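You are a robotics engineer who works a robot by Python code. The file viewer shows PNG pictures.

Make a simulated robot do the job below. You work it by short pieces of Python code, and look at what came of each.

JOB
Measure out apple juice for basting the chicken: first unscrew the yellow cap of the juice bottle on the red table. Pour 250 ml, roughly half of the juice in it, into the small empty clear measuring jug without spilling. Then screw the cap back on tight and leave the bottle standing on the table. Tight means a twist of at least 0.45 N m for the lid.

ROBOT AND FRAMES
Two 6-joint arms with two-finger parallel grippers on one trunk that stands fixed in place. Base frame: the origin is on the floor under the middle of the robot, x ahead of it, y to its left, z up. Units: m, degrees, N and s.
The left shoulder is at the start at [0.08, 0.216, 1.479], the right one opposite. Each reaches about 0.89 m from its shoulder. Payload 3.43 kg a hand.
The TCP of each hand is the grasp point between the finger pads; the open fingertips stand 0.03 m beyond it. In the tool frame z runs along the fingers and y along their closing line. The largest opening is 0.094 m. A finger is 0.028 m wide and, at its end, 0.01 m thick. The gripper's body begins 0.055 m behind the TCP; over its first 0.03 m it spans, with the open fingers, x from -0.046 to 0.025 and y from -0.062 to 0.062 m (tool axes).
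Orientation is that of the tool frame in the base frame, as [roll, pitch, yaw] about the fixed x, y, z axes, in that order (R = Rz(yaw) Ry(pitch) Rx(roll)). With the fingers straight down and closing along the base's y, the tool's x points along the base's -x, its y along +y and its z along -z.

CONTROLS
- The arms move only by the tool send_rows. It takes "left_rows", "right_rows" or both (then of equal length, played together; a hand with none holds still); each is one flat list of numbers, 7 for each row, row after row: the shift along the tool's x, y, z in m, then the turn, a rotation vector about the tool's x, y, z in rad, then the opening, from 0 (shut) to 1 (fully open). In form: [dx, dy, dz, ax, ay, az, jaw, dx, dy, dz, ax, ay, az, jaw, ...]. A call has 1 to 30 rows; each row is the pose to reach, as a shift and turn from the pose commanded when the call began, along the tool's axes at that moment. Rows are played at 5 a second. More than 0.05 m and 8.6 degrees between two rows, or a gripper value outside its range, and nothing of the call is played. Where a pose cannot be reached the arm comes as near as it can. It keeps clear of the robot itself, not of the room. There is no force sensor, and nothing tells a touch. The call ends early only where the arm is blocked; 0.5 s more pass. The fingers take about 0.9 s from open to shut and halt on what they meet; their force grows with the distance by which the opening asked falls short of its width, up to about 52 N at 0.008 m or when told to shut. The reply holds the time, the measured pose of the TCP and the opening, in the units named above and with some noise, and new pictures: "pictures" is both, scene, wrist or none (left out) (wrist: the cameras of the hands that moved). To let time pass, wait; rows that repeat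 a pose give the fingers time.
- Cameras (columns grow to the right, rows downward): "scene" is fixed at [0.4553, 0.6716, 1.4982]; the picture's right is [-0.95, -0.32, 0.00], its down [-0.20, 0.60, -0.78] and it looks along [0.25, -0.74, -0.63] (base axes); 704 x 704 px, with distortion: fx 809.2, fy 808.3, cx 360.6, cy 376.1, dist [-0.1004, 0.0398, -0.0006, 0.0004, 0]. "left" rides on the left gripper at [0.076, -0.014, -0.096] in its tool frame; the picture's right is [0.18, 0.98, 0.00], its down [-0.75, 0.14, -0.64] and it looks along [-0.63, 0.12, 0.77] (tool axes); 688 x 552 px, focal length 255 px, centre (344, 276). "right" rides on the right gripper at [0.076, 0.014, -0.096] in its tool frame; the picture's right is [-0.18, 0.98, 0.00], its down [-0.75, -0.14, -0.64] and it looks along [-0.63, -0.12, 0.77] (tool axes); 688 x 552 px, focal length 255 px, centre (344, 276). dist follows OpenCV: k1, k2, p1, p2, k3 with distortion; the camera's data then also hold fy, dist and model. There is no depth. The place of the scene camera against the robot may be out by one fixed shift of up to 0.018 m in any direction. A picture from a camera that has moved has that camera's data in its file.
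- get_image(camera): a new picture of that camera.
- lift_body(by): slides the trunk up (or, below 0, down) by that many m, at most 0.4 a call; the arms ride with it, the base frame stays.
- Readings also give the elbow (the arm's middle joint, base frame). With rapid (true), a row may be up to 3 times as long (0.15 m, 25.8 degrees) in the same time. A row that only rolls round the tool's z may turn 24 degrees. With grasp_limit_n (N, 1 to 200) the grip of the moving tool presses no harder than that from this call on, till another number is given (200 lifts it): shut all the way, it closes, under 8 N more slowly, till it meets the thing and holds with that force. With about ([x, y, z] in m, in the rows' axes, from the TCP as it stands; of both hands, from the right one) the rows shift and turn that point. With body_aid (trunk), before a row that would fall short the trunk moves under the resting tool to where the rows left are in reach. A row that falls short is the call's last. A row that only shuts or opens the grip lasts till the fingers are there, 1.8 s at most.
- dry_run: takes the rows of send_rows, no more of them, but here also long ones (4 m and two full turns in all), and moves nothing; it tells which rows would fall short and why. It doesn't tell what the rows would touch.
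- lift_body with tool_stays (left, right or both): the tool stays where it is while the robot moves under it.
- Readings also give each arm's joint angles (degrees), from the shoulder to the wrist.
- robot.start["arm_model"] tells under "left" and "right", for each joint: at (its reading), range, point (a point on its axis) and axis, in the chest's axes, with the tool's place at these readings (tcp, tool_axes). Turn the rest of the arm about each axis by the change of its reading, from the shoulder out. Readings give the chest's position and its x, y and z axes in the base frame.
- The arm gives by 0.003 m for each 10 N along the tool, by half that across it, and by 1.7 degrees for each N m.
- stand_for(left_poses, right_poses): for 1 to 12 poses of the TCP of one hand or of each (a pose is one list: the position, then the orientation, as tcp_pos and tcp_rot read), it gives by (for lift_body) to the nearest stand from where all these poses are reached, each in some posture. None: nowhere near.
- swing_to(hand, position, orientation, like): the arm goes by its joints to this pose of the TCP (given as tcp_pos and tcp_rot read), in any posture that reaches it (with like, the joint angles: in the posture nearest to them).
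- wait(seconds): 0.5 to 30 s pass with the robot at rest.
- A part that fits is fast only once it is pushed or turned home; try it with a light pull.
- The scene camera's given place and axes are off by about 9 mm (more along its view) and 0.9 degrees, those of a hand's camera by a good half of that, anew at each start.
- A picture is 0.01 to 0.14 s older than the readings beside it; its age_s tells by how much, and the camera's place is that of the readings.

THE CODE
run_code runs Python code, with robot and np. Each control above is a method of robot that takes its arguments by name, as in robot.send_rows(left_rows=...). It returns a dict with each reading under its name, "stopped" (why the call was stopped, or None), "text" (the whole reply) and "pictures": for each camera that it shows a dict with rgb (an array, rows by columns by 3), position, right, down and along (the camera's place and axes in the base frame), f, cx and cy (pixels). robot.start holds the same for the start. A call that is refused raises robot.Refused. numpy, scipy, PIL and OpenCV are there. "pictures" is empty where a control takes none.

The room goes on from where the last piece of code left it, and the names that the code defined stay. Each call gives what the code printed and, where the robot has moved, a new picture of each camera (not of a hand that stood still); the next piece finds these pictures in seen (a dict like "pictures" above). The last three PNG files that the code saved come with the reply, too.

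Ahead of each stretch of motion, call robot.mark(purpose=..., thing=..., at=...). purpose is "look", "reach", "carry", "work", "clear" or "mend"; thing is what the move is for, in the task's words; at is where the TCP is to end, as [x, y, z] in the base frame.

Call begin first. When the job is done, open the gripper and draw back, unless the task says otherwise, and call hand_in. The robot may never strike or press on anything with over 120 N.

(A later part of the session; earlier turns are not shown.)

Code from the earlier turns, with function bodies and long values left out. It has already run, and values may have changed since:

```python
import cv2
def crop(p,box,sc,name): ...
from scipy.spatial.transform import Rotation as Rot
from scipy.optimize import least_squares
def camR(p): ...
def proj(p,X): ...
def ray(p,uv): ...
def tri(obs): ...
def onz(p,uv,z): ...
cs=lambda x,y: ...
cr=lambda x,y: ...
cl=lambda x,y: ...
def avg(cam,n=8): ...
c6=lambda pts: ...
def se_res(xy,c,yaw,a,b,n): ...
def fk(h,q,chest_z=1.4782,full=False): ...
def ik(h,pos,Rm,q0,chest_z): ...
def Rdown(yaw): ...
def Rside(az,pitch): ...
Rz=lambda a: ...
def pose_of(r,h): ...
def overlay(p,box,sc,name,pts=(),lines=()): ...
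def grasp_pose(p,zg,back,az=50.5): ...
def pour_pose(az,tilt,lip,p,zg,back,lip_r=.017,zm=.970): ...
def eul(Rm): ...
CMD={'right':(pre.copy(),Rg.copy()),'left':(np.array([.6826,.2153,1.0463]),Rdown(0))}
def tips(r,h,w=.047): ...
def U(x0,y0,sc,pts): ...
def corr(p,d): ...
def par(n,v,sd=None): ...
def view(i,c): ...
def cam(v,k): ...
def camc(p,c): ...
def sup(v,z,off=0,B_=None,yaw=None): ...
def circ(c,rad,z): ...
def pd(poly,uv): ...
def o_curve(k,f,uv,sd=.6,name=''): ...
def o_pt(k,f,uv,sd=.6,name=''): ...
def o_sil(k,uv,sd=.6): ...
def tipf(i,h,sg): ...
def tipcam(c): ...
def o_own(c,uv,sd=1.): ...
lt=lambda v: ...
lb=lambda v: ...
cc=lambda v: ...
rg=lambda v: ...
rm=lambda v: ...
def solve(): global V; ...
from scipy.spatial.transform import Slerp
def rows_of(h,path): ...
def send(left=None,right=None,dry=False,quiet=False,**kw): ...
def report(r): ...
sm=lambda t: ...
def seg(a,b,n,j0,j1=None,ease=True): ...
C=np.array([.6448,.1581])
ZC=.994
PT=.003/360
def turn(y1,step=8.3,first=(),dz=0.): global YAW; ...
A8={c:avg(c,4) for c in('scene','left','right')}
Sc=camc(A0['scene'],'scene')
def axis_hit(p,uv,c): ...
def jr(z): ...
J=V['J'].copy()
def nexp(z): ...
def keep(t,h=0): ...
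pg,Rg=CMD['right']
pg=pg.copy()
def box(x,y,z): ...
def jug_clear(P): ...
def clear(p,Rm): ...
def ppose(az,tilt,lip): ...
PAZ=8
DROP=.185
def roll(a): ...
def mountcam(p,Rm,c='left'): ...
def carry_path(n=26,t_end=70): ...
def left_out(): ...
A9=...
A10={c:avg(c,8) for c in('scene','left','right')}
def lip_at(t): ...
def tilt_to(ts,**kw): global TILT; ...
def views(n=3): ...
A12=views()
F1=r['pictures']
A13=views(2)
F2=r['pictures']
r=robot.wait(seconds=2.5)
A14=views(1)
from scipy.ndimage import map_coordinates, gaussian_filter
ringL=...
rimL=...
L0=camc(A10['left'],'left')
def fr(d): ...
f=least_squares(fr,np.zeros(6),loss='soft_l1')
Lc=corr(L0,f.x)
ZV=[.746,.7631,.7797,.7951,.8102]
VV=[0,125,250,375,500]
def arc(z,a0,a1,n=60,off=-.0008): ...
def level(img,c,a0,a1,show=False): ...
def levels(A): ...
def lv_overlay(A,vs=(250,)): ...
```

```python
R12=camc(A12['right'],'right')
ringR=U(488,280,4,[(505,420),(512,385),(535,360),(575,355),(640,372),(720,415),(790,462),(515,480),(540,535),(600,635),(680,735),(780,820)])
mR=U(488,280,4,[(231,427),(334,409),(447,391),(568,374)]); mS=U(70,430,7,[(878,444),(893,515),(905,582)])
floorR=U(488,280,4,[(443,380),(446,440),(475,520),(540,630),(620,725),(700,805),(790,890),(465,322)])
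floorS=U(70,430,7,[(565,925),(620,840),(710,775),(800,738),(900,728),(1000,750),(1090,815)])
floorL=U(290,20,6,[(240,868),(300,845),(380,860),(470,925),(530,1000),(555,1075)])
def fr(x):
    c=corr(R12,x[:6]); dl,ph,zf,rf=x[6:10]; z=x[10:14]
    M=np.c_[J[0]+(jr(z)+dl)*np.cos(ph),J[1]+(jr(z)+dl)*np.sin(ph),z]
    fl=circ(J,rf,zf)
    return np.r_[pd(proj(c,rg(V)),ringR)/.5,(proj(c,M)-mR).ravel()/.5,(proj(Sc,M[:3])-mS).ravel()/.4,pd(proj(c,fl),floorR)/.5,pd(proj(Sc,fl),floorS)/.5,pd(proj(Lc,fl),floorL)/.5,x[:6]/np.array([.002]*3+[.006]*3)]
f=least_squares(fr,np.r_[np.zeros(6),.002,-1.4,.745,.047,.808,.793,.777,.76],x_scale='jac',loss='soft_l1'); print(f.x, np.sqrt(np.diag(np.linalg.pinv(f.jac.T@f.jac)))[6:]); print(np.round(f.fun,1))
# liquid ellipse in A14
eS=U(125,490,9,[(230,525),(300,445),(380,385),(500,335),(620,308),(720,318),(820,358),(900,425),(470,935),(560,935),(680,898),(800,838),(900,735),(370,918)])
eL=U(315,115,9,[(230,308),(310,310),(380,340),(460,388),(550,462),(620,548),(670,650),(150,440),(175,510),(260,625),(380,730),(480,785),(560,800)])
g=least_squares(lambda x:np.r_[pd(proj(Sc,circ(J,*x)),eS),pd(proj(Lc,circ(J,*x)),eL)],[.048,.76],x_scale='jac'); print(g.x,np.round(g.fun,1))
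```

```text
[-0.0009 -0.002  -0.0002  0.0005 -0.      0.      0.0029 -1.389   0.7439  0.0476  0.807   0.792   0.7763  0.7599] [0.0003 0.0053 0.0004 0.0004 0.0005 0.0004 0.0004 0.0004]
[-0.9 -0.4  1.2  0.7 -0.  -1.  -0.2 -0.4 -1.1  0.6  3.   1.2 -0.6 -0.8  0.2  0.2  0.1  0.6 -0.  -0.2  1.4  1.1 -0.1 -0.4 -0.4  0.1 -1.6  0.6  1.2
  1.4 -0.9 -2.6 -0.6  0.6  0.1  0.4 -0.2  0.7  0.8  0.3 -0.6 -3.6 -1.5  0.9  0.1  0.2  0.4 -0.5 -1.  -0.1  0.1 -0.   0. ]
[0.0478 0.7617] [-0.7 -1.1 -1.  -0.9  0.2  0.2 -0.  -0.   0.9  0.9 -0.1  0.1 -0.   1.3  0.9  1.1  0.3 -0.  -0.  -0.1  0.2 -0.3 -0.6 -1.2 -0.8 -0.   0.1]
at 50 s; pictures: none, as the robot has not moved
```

```python
import time
ZV=[.7435,.7599,.7763,.7920,.8070]
zs_=np.arange(.752,.795,.0002)
GR={k:np.array([proj(c,arc(z,a0,a1,40,-.001))-.5 for z in zs_]) for k,(c,a0,a1) in dict(sR=(Sc,-120,-62),sL=(Sc,-40,5),left=(Lc,-70,5)).items()}
def lvl(img,k):
    im=img.astype(np.float32); F=(im[...,1]-im[...,2])/(im[...,1]+im[...,2]+1); u=GR[k]
    prof=np.median(map_coordinates(F,[u[...,1],u[...,0]],order=1),1); g=-np.gradient(gaussian_filter(prof,3)); i=np.argmax(g)
    return float(np.interp(zs_[i],ZV,VV))
print([lvl(A14['scene']['rgb'],'sR'),lvl(A14['scene']['rgb'],'sL'),lvl(A14['left']['rgb'],'left')])
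r=tilt_to(list(np.linspace(88.5,91.8,12)[1:]))
hist=[]; FR=[]
for it in range(70):
    ps=robot.get_image(camera='scene')['pictures']['scene']; pl=robot.get_image(camera='left')['pictures']['left']
    e=[lvl(ps['rgb'],'sR'),lvl(ps['rgb'],'sL'),lvl(pl['rgb'],'left')]; v=float(np.median(e)); hist.append(v); FR.append((ps,pl))
    print(it,np.round(e))
    if len(hist)>=2 and min(hist[-2:])>=243 or v>=256: break
    if v<232: robot.wait(seconds=.5)
r=tilt_to([89,86,84,83])
A15=views(2); print([lvl(A15['scene']['rgb'],'sR'),lvl(A15['scene']['rgb'],'sL'),lvl(A15['left']['rgb'],'left')])
```

```text
[148.62804878047848, 119.66463414633527, 130.33536585365118]
t 55.8 tilt cmd 91.8 meas 91.92 lip [0.8098 0.168  0.9099]
0 [194. 165. 141.]
1 [214. 187. 197.]
2 [225. 229. 199.]
3 [229. 234. 216.]
4 [246. 223. 237.]
5 [245. 251. 193.]
6 [242. 239. 229.]
7 [229. 234. 141.]
8 [226. 249. 231.]
9 [252. 267. 213.]
10 [252. 260. 251.]
t 62.3 tilt cmd 83 meas 83.17 lip [0.81   0.1703 0.9133]
[214.17682926827626, 266.71974522290685, 233.9939024390058]
at 63 s; pictures: scene, right, a.png, b.png, c.png
```

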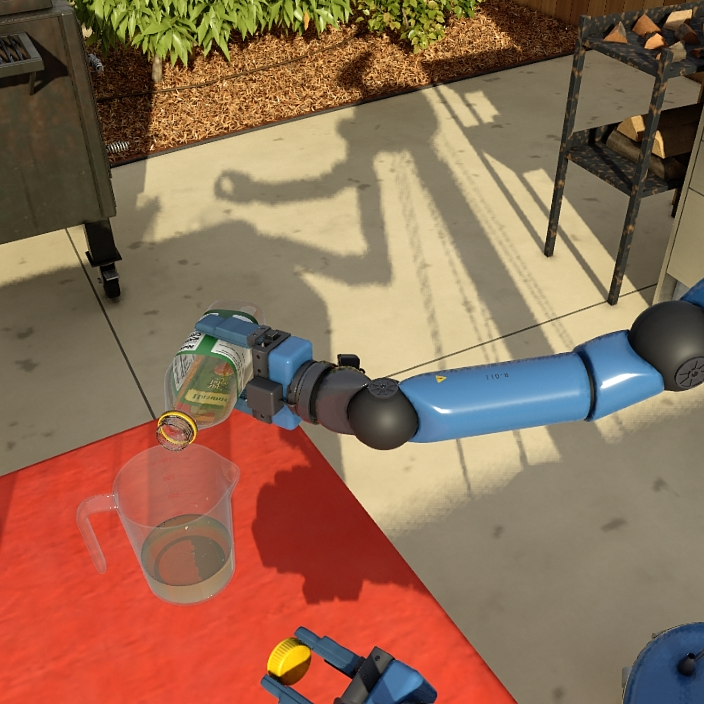

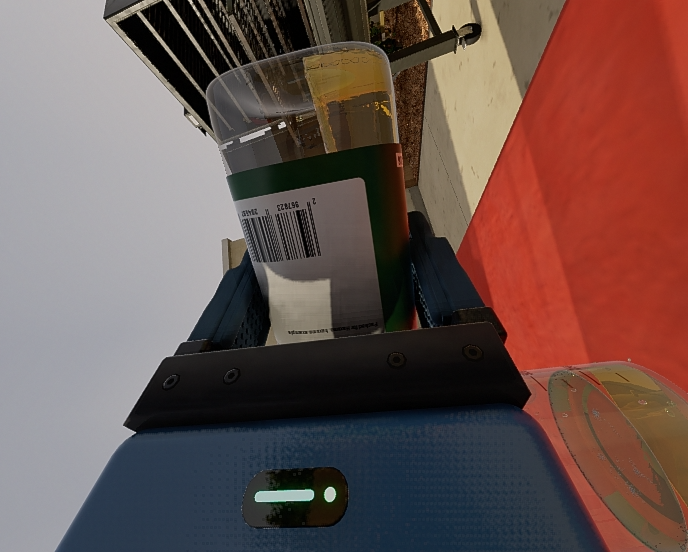

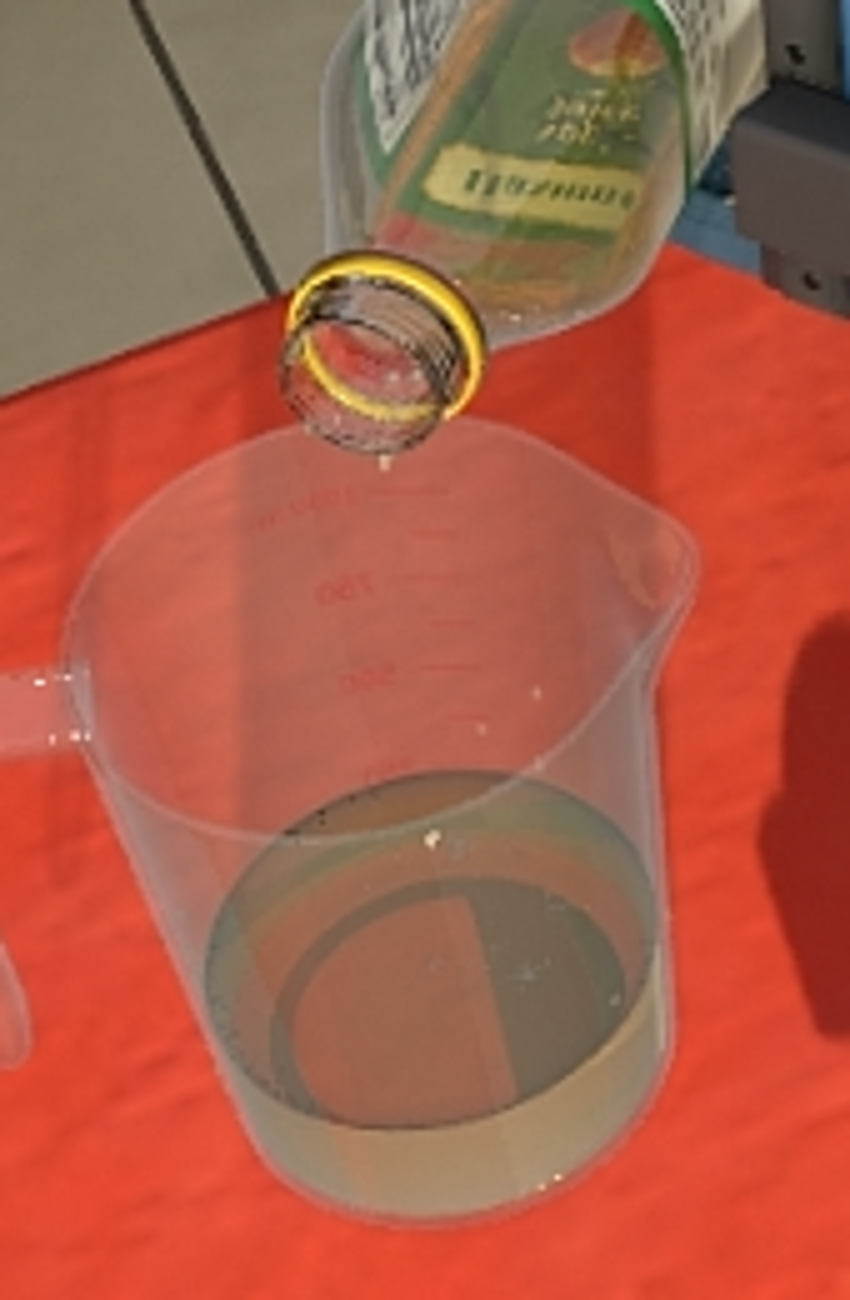

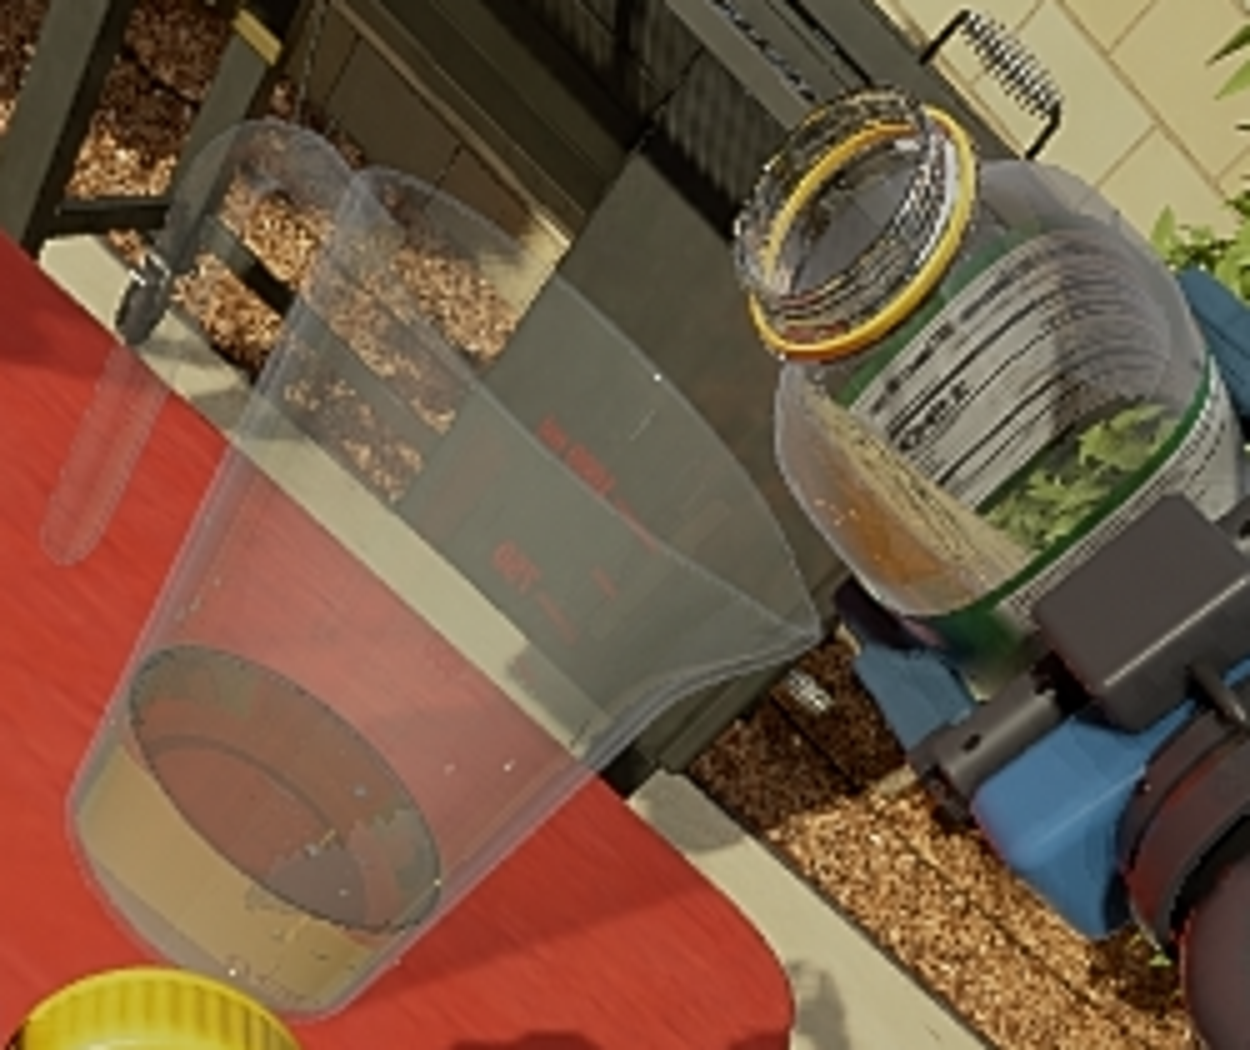

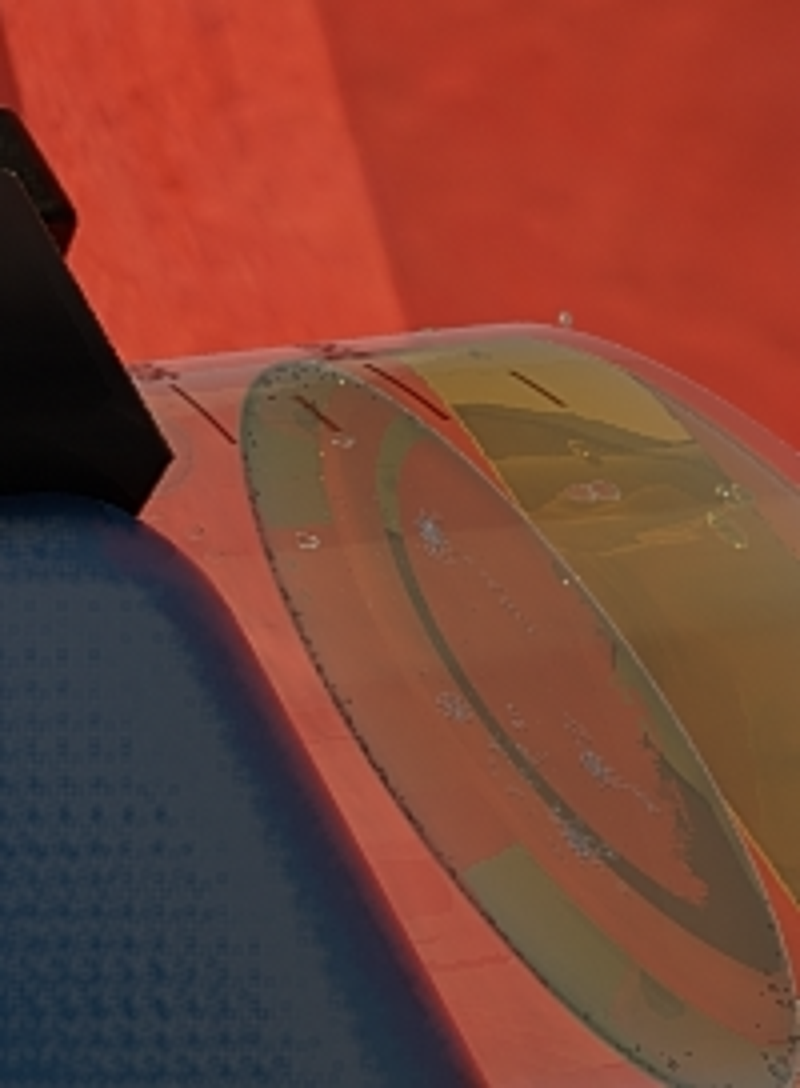

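```python
A16={c:avg(c,6) for c in('scene','left','right')}
def edgepts(p,c,rad,z,mask=None):
    im=p['rgbf']; I=im[...,0]; P=proj(c,circ(J,rad,z)); out=[]
    for i in range(1,len(P)-1,2):
        t=P[i+1]-P[i-1]; n=np.array([t[1],-t[0]])/np.linalg.norm(t); s=np.arange(-3,3.01,.1); acc=0
        for k in(-1,0,1):
            u=P[i]+k*t/np.linalg.norm(t)+s[:,None]*n-.5; acc=acc+map_coordinates(I,[u[:,1],u[:,0]],order=3,mode='nearest',prefilter=False)
        gg=np.abs(np.gradient(acc)); j=gg.argmax()
        if 2<j<len(s)-3 and P[i][0]<684 and P[i][1]<p['rgb'].shape[0]-4: out.append(P[i]+s[j]*n)
    return np.array(out)
for c,cm in(('scene',Sc),('left',Lc)):
    e=edgepts(A16[c],cm,.0497,.777); g=least_squares(lambda x:pd(proj(cm,circ(J,*x)),e),[.0497,.777],x_scale='jac',loss='soft_l1',f_scale=.4); print(c,g.x,np.interp(g.x[1],ZV,VV),np.median(np.abs(g.fun)))
R15=camc(A15['right'],'right'); mR2=U(488,280,4,[(236,443),(339,431),(448,419),(566,407)]); x=f.x; z=x[10:14]
M=np.c_[J[0]+(jr(z)+x[6])*np.cos(x[7]),J[1]+(jr(z)+x[6])*np.sin(x[7]),z]
eR=U(488,280,4,[(241,425),(255,378),(295,361),(350,381),(410,417),(480,475),(560,556),(630,648),(700,762),(760,880),(795,990),(255,520),(300,635),(380,778),(460,885),(560,990),(660,1072)])
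g=least_squares(lambda y:np.r_[(proj(corr(R15,y[:6]),M)-mR2).ravel()/.4,pd(proj(corr(R15,y[:6]),circ(J,*y[6:])),eR)/.5,y[:6]/np.array([.002]*3+[.004]*3)],np.r_[np.zeros(6),.0497,.777],x_scale='jac',loss='soft_l1'); print('right',g.x,np.interp(g.x[7],ZV,VV),np.round(g.fun,1))
lv_overlay(A16,(250,))
crop(A16['right'],(508,340,688,552),5,'c.png')
```

```text
scene [0.0503 0.7776] 260.1876374262453 0.12433255532459067
left [0.0497 0.778 ] 263.2177458409801 0.12718074203977991
right [-0.0016 -0.0022 -0.0014  0.0005  0.0049  0.003   0.0499  0.7778] 261.7891546576232 [-0.2  0.2 -0.4  0.3  0.4 -0.2  0.  -1.1 -0.1  0.9  0.9 -1.6 -1.2 -0.6  1.   0.5 -0.7 -0.   0.6 -0.1  0.1  0.8  0.1 -1.6 -0.6 -0.8 -1.1 -0.7  0.1
  1.2  0.8]
at 64 s; pictures: a.png, b.png, c.png
```

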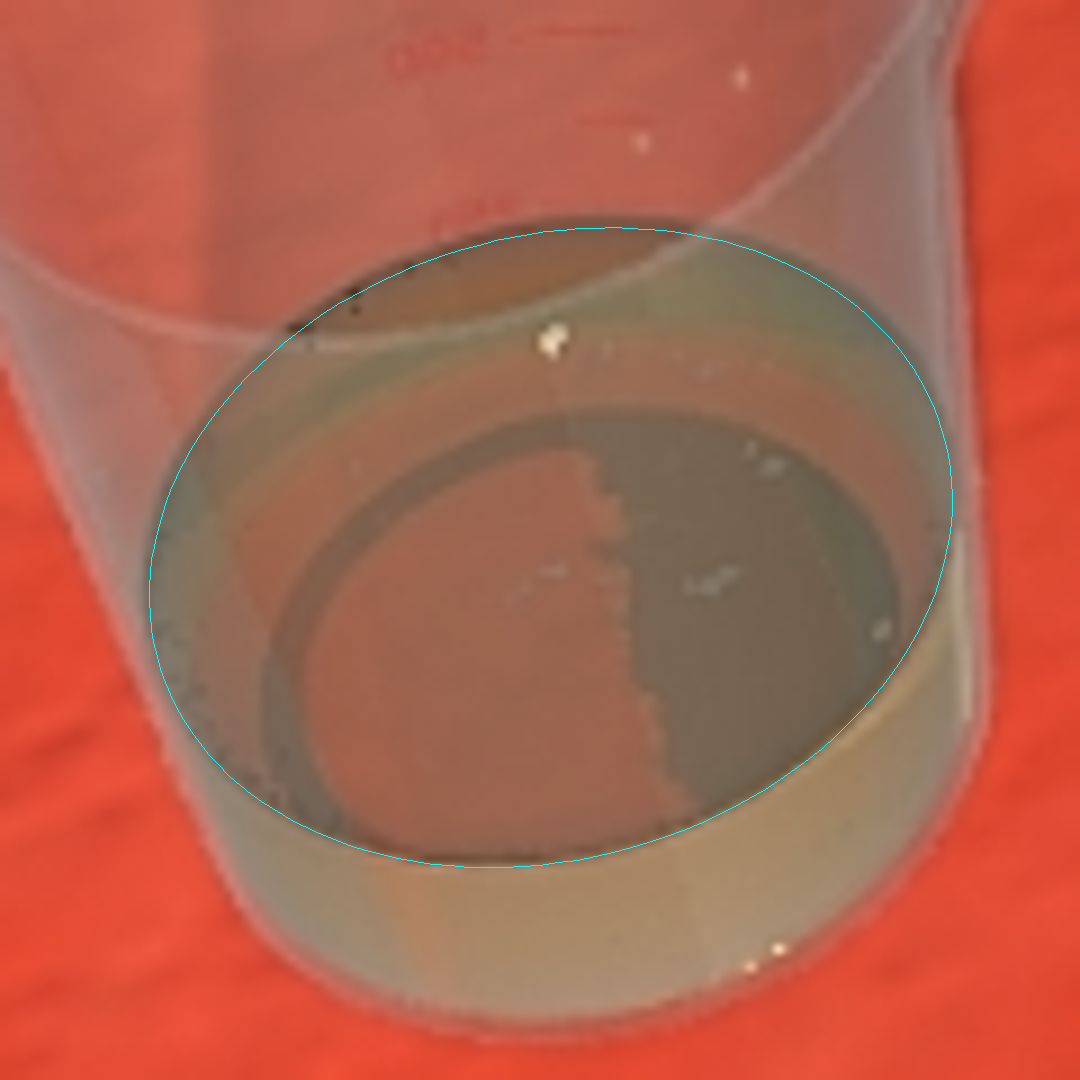

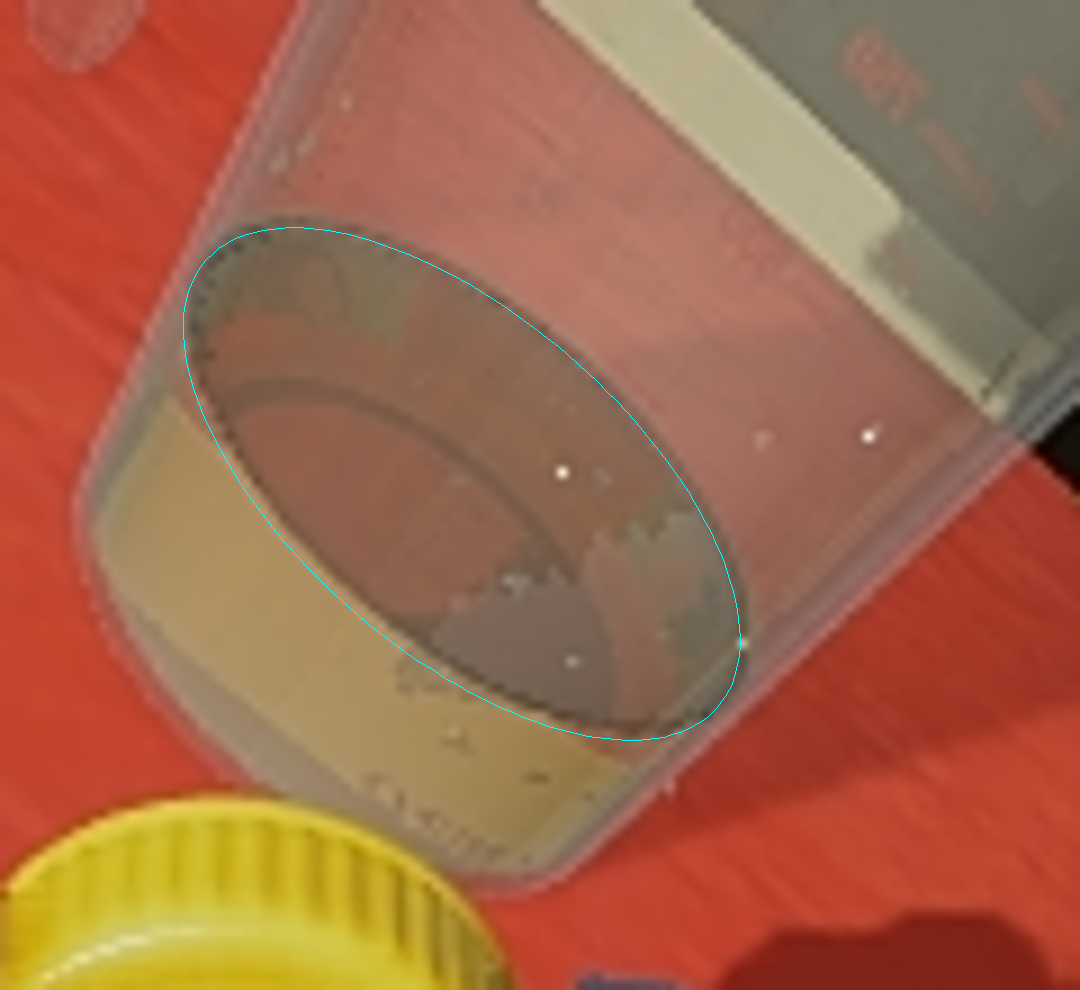

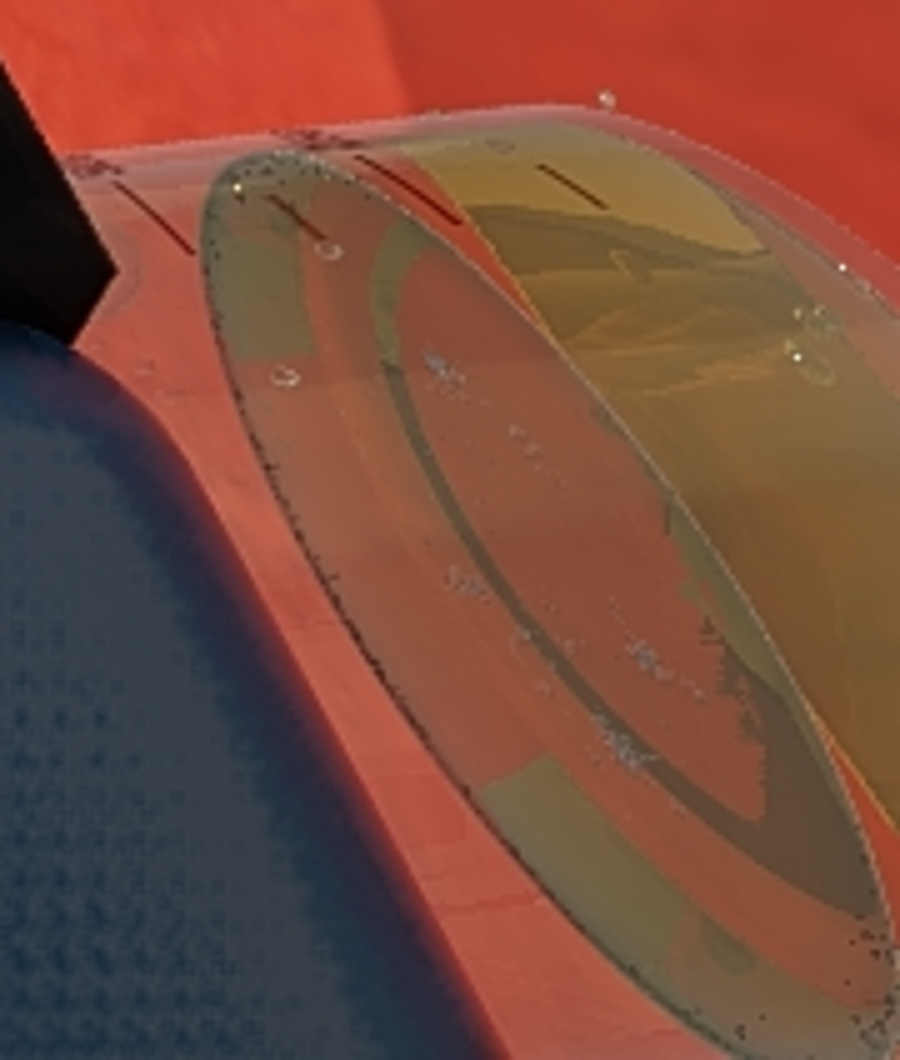

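```python
cb=carry_path(22)
back=[(*ppose(PAZ,t,lip_at(t)),0.) for t in(81.5,79,76,73)]+cb[::-1][1:]+[(pg+[0,0,.04],Rg,0.)]
# keep it flowing: resample evenly-eased along the whole way
way=[CMD['right']]+[(p,Rm) for p,Rm,_ in back[:4]]+[cb[-1][:2]]+[(p,Rm) for p,Rm,_ in back[4:]]
def resample(way,n,j=0.):
    P=np.array([w[0] for w in way]); Rs=Rot.from_matrix([w[1] for w in way])
    ds=np.maximum(np.linalg.norm(np.diff(P,axis=0),axis=1)/.02,np.degrees((Rs[1:]*Rs[:-1].inv()).magnitude())/5)+1e-6
    s=np.r_[0,np.cumsum(ds)]; s/=s[-1]; sl=Slerp(s,Rs); u=np.clip([sm(i/n) for i in range(1,n+1)],0,1)
    return [(np.array([np.interp(t,s,P[:,k]) for k in range(3)]),sl(t).as_matrix(),j) for t in u]
back=resample(way,27); print(min(clear(p,Rm)[0] for p,Rm,_ in back),min(clear(p,Rm)[2] for p,Rm,_ in back))
d=send(None,back,dry=True)
if 'every row' in d['text']:
    robot.mark(purpose='carry',thing='juice bottle back to its place on the table',at=[float(v) for v in pg])
    r=send(None,back)
    if not r['stopped']:
        r=robot.lift_body(by=DROP+.003,tool_stays='right'); print(r['stopped'])
        CMD['left']=(CMD['left'][0]+[0,0,DROP+.003],CMD['left'][1]); report(r)
    A17={c:avg(c,4) for c in('scene','left','right')}
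    print('bottle in the grip, change since lift:',cv2.phaseCorrelate(A9['right']['rgbf'][180:280,235:385].mean(2).astype(float),A17['right']['rgbf'][180:280,235:385].mean(2).astype(float)))
```

```text
0.012 0.04
every row is in reach
t 69.5 chest 1.1874
  left [0.6101 0.3302 0.8506] err mm [0.1 0.2 0.6] deg [ 0.06  0.25 -0.1 ] w 0.0396 [29.5, 8.4, 0.0, 101.0, 61.1, -63.9, 141.2]
  right [0.6379 0.1493 0.866 ] err mm [-0.2 -0.8  1. ] deg [ 0.22 -0.05 -0.12] w 0.0759 [-26.8, 22.3, 0.0, 86.9, 31.2, -44.9, -31.3]
None
t 72.8 chest 1.3748
  left [0.6089 0.3307 1.0377] err mm [-1.1  0.7 -0.3] deg [0.06 0.25 0.  ] w 0.0396 [29.5, 8.5, 0.0, 101.1, 61.0, -63.9, 141.3]
  right [0.636  0.1506 0.8657] err mm [-2.1  0.5  0.7] deg [ 0.22 -0.05 -0.12] w 0.0759 [-26.9, 25.7, 0.0, 47.3, 79.1, -21.7, -86.4]
bottle in the grip, change since lift: ((0.026373739092164783, 0.04778298286888827), 0.9949120782402955)
at 73 s; pictures: scene, right, left
```

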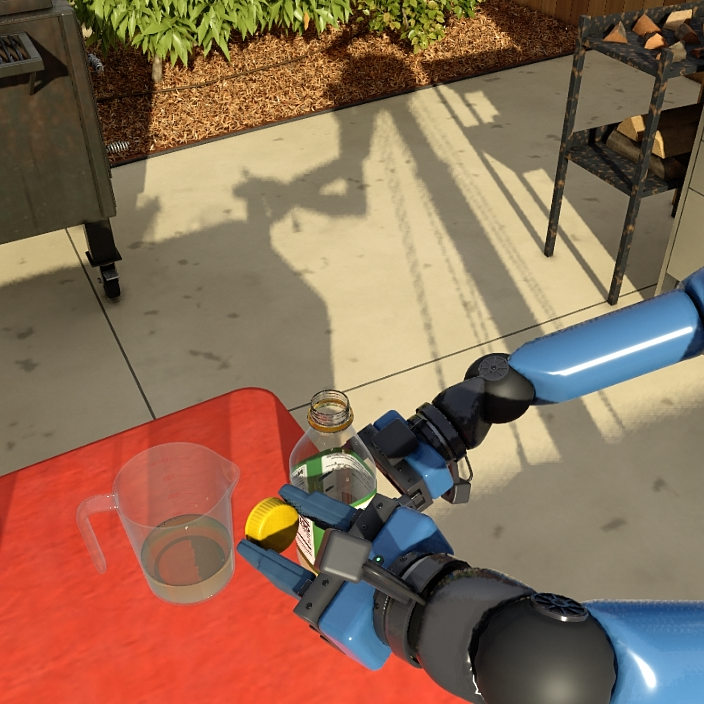

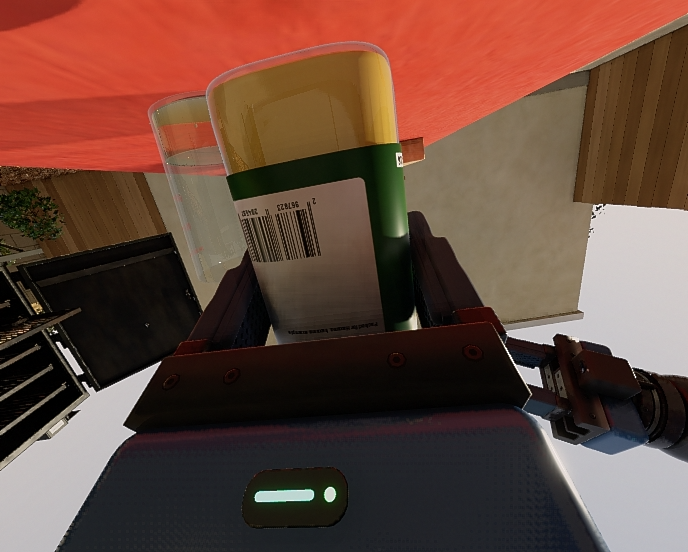

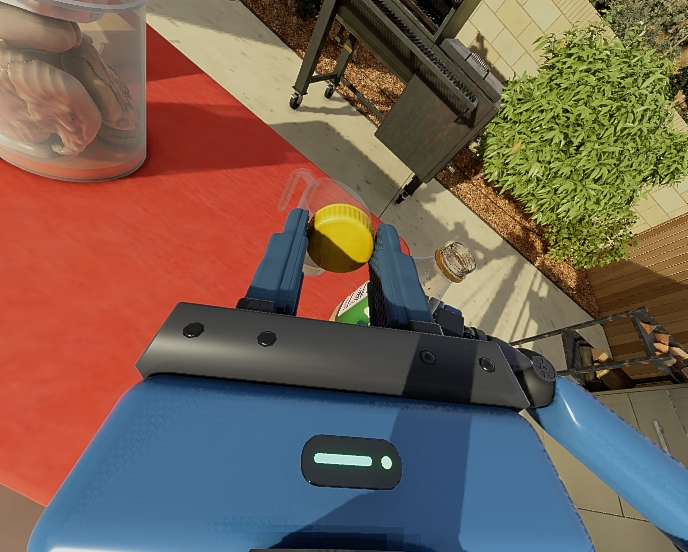

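```python
YAW=164.; Rcap=Rdown(YAW)
right=seg(CMD['right'],(pg-[0,0,.0005],Rg),8,0.)
left=seg(CMD['left'],(np.r_[C,1.015],Rcap),20,0.)
d=send(left,right,dry=True)
if 'every row' in d['text']:
    robot.mark(purpose='carry',thing='juice bottle onto the table (right hand), yellow cap onto its neck (left hand)',at=[float(C[0]),float(C[1]),.996])
    r=send(left,right)
    A18={c:avg(c,6) for c in('scene','left','right')}
    crop(A18['left'],(240,140,440,320),6,'a.png')
    crop(A18['scene'],(255,370,400,490),8,'b.png')
    pc=lambda a,b,bx:cv2.phaseCorrelate(a['rgbf'][bx[1]:bx[3],bx[0]:bx[2]].mean(2).astype(float),b['rgbf'][bx[1]:bx[3],bx[0]:bx[2]].mean(2).astype(float),cv2.createHanningWindow((bx[2]-bx[0],bx[3]-bx[1]),cv2.CV_64F))
    print('bottle vs before',pc(A8['scene'],A18['scene'],(292,520,372,600)),'hand',pc(A8['scene'],A18['scene'],(370,440,450,520)))
```

```text
every row is in reach
t 77.1 chest 1.3747
  left [0.6439 0.1589 1.0146] err mm [-0.9  0.8 -0.4] deg [-0.19  0.05  0.1 ] w 0.0396 [-5.8, 40.3, 0.0, 74.5, 0.2, -114.7, 170.0]
  right [0.6382 0.1512 0.8255] err mm [0.1 1.1 1. ] deg [ 0.22 -0.05 -0.12] w 0.0759 [-26.9, 34.1, 0.0, 24.0, 115.3, -23.7, -125.3]
bottle vs before ((-0.11345285873301947, -0.04892288139662071), 0.9709792377640568) hand ((0.22009717821778452, -0.19667305120898249), 1.0739609580995308)
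at 77 s; pictures: scene, right, left, a.png, b.png
```

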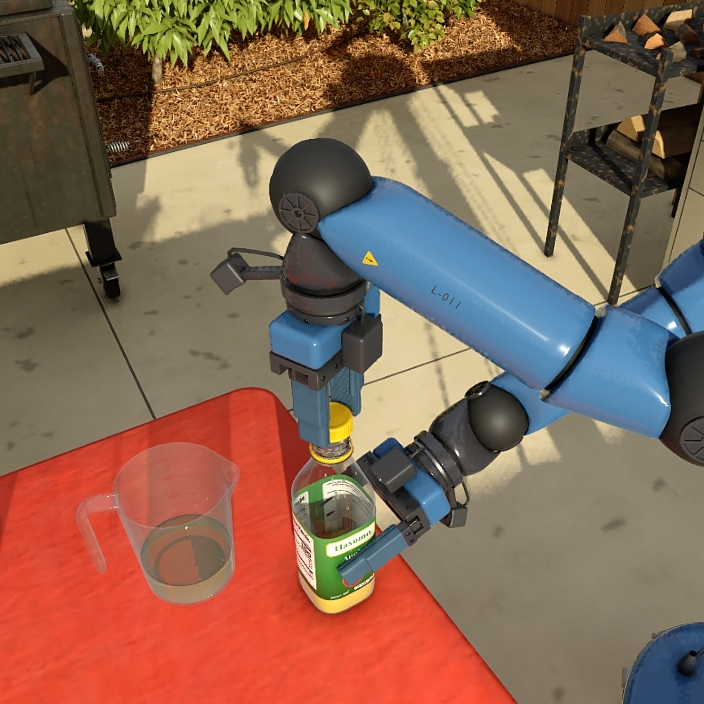

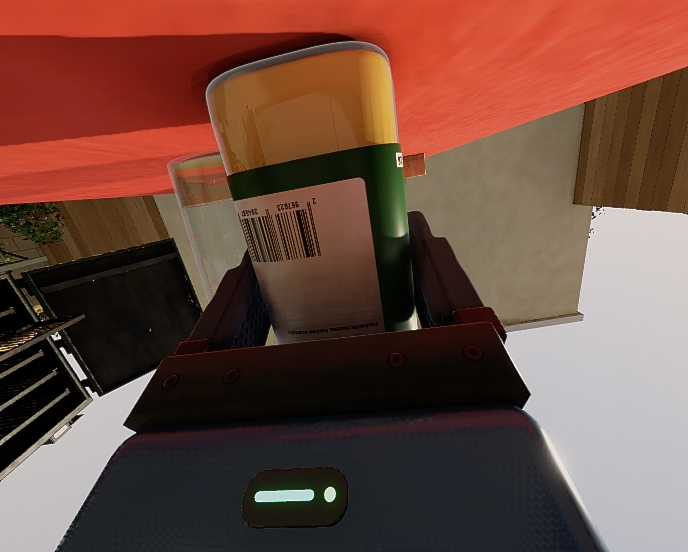

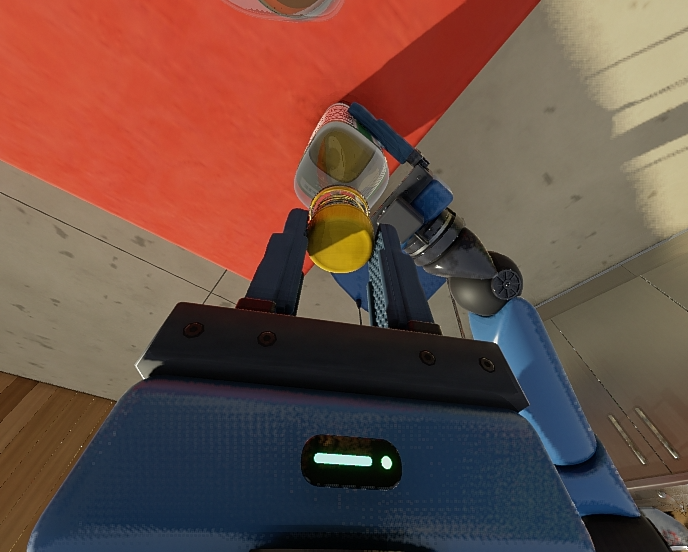

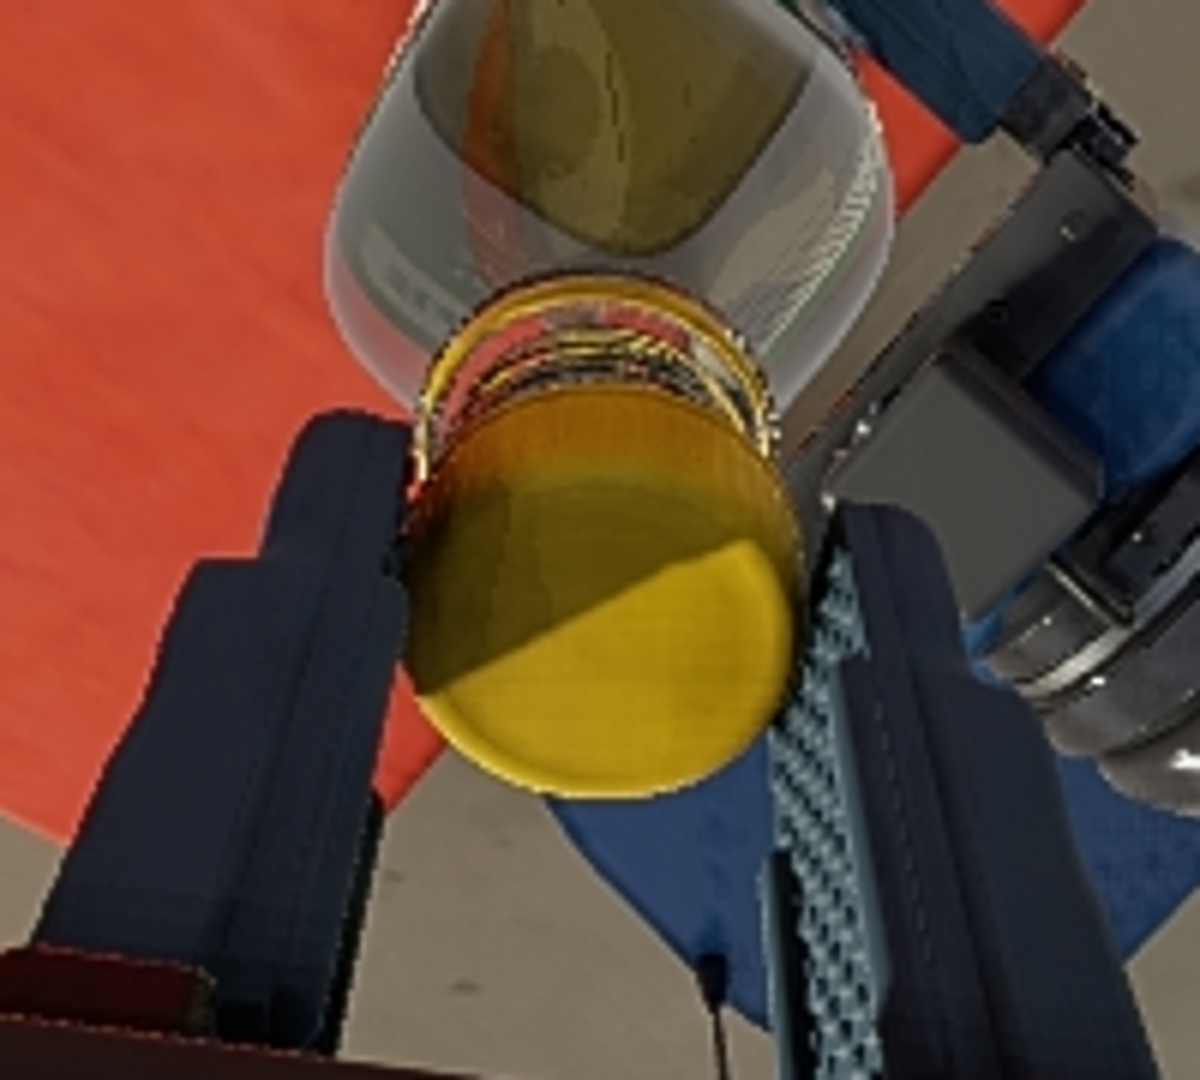

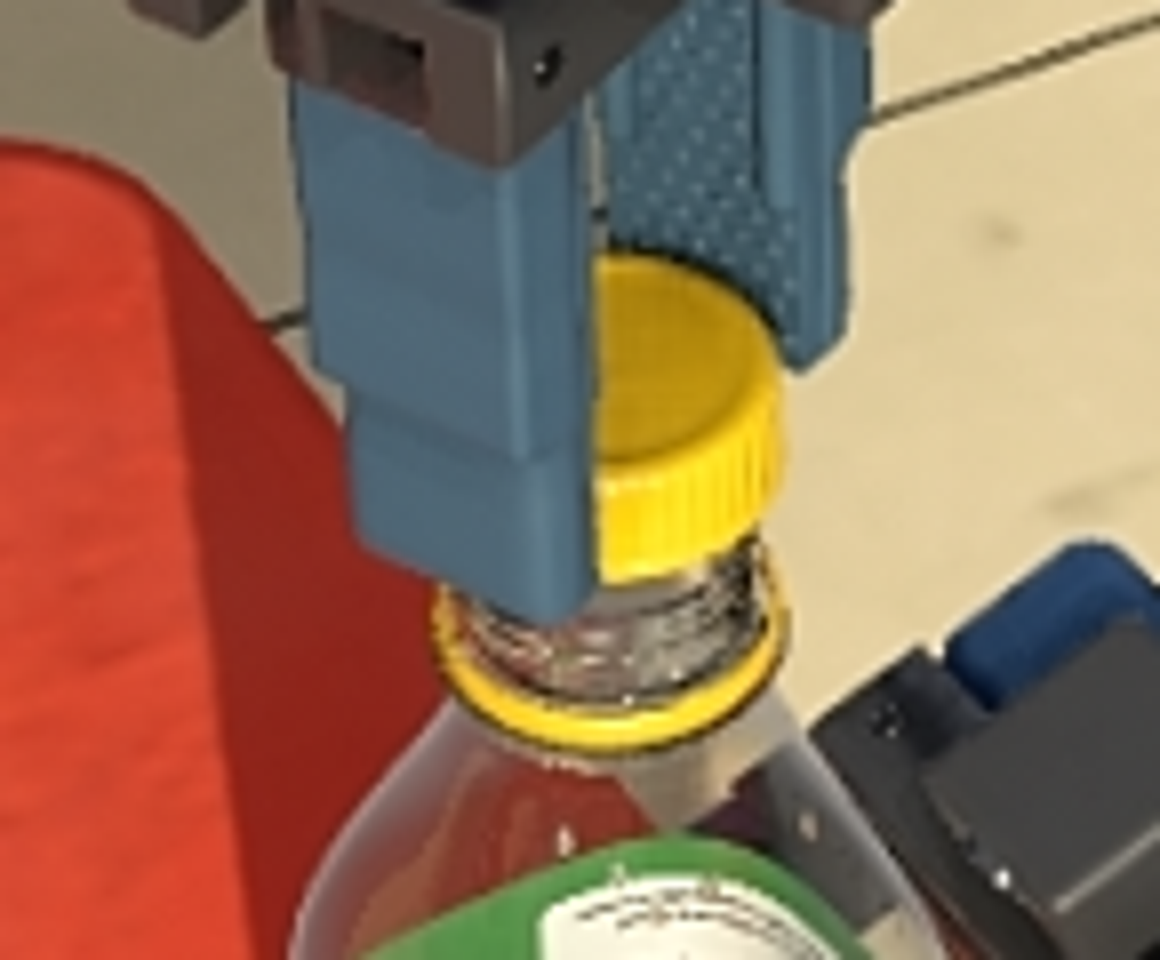

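```python
robot.mark(purpose='work',thing='yellow cap: screw it on tight',at=[float(C[0]),float(C[1]),.993])
on=seg(CMD['left'],(np.r_[C,ZC+PT*(YAW+168)-.0015],Rcap),6,0.)
r=send(on+turn(-25,first=(3,),dz=-.0015))
A19={c:avg(c,3) for c in('scene','left')}
crop(A19['left'],(240,140,440,320),6,'a.png')
crop(A19['scene'],(255,370,400,490),8,'b.png')
```

```text
t 83.5 chest 1.3747
  left [0.6436 0.1579 0.9963] err mm [-1.2 -0.2  2.6] deg [-0.27  0.13  0.3 ] w 0.0396 [-5.7, 39.4, 0.0, 72.6, 0.2, -112.0, -18.9]
  right [0.6365 0.1506 0.8249] err mm [-1.6  0.5  0.4] deg [ 0.33  0.08 -0.35] w 0.0759 [-26.9, 34.0, 0.0, 24.2, 115.0, -23.6, -124.8]
at 83 s; pictures: scene, left, a.png, b.png
```

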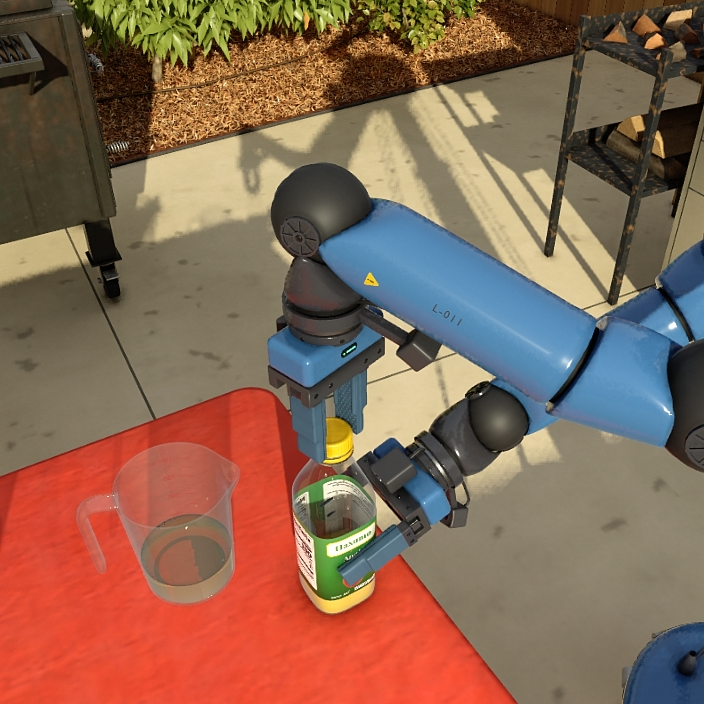

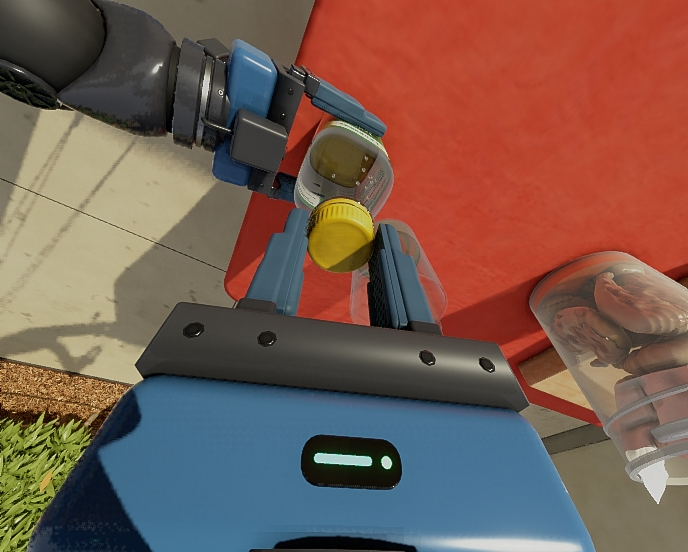

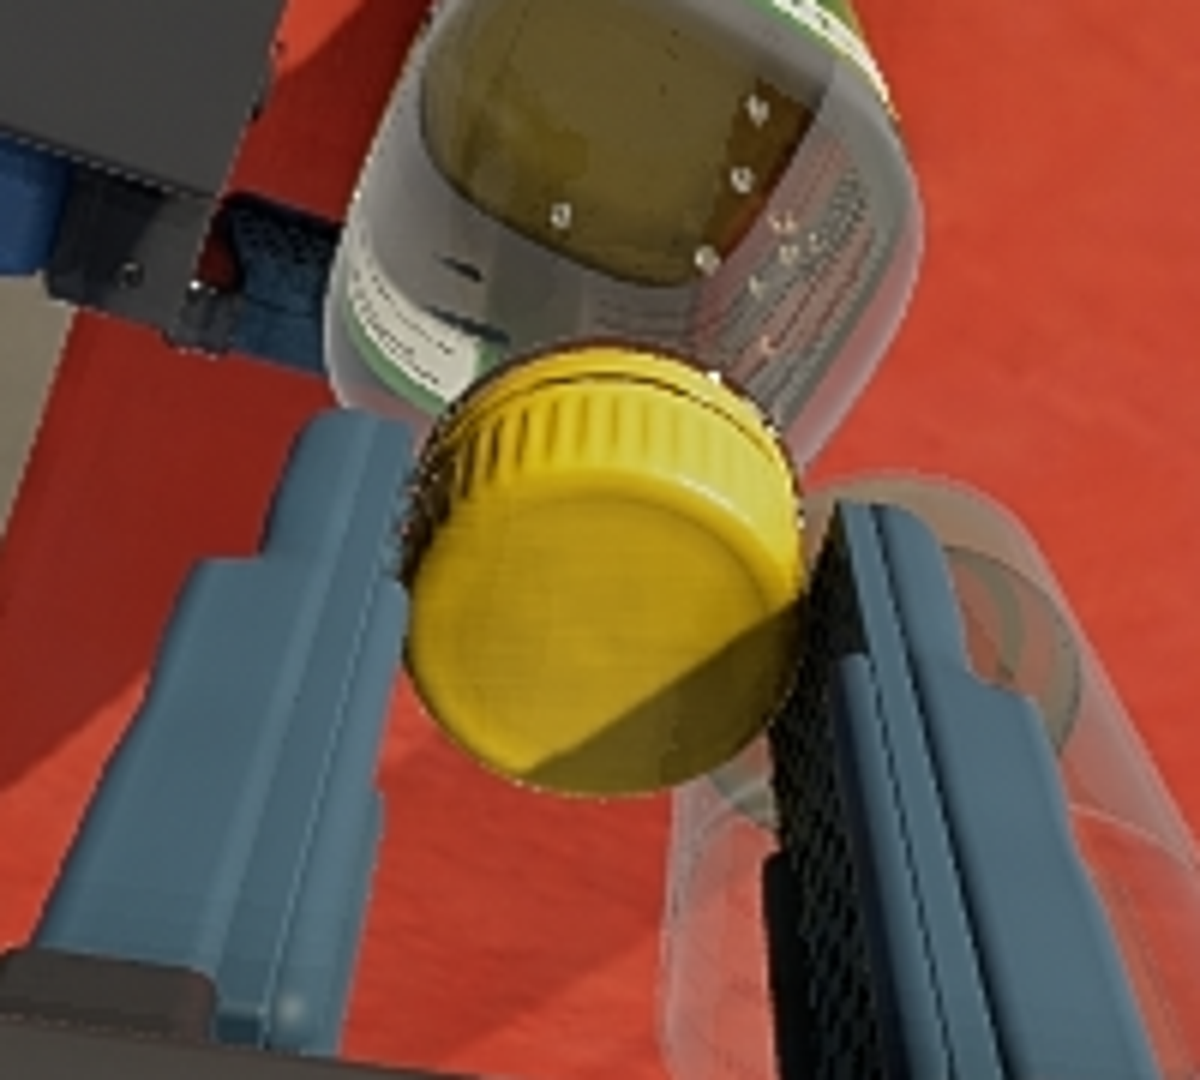

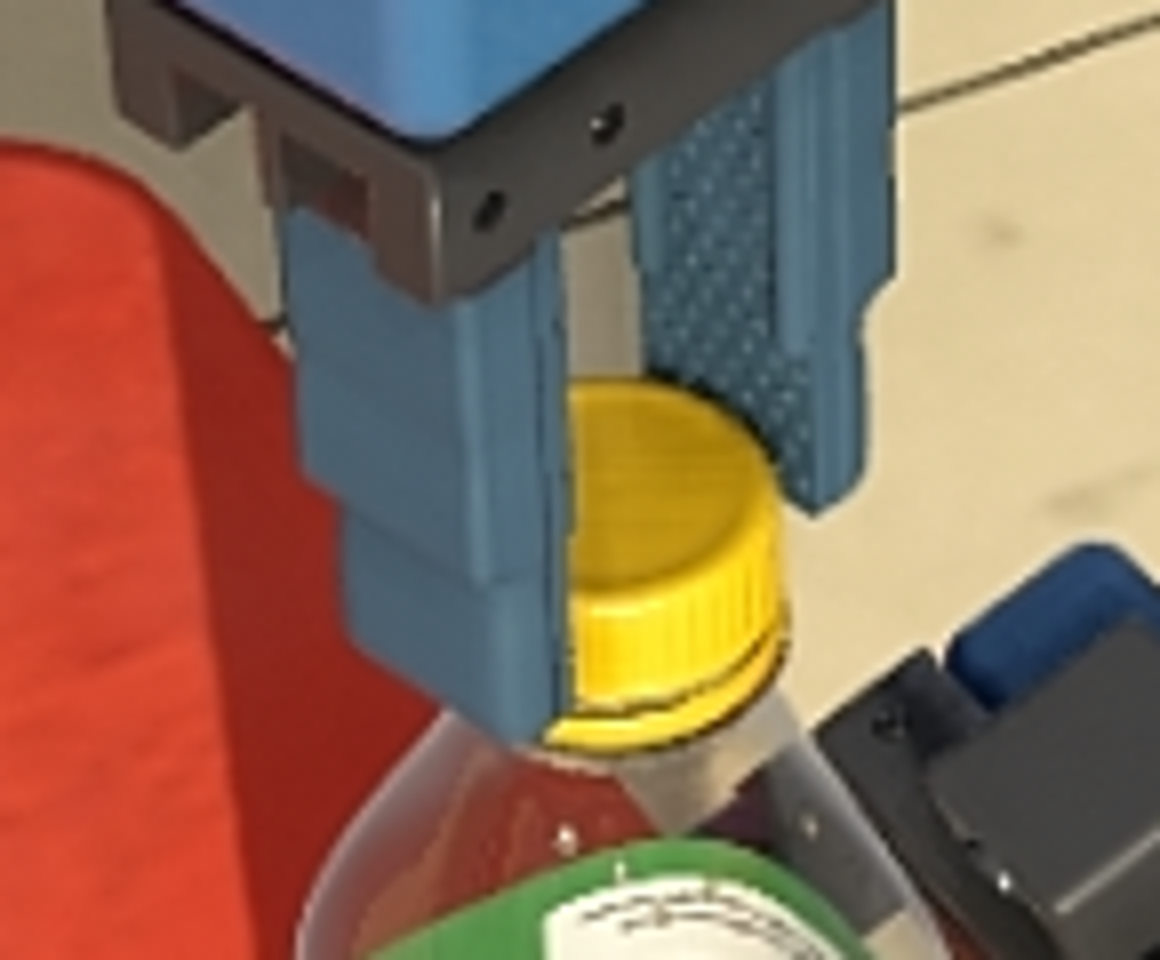

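```python
def twist(r):
    e=[Rot.from_matrix(pose_of(r,h)[1]@CMD[h][1].T).as_rotvec(degrees=True)[2] for h in('left','right')]
    print('t',r['clock'],'yaw',YAW,'lag left %.2f right %.2f'%tuple(e),'Nm ~%.2f'%(e[0]/1.7),'q7',r['left_joint angles'][6],'z',r['left_tcp_pos'][2],'w',r['left_gripper_width']); return e
for y in(-83,-107,-123,-139,-155,-166,-174):
    r=send(turn(y,dz=-.0007),quiet=True); e=twist(r)
    if e[0]>.75 or r['stopped']: break
A20={c:avg(c,3) for c in('scene','left','right')}
crop(A20['left'],(240,140,440,320),6,'a.png')
crop(A20['scene'],(255,370,400,490),8,'b.png')
```

```text
t 85.2 yaw -83 lag left 0.20 right -0.35 Nm ~0.12 q7 -77.1 z 0.9961 w 0.0396
t 86.1 yaw -107 lag left 0.90 right -0.60 Nm ~0.53 q7 -100.4 z 0.9962 w 0.0396
at 86 s; pictures: scene, left, a.png, b.png
```

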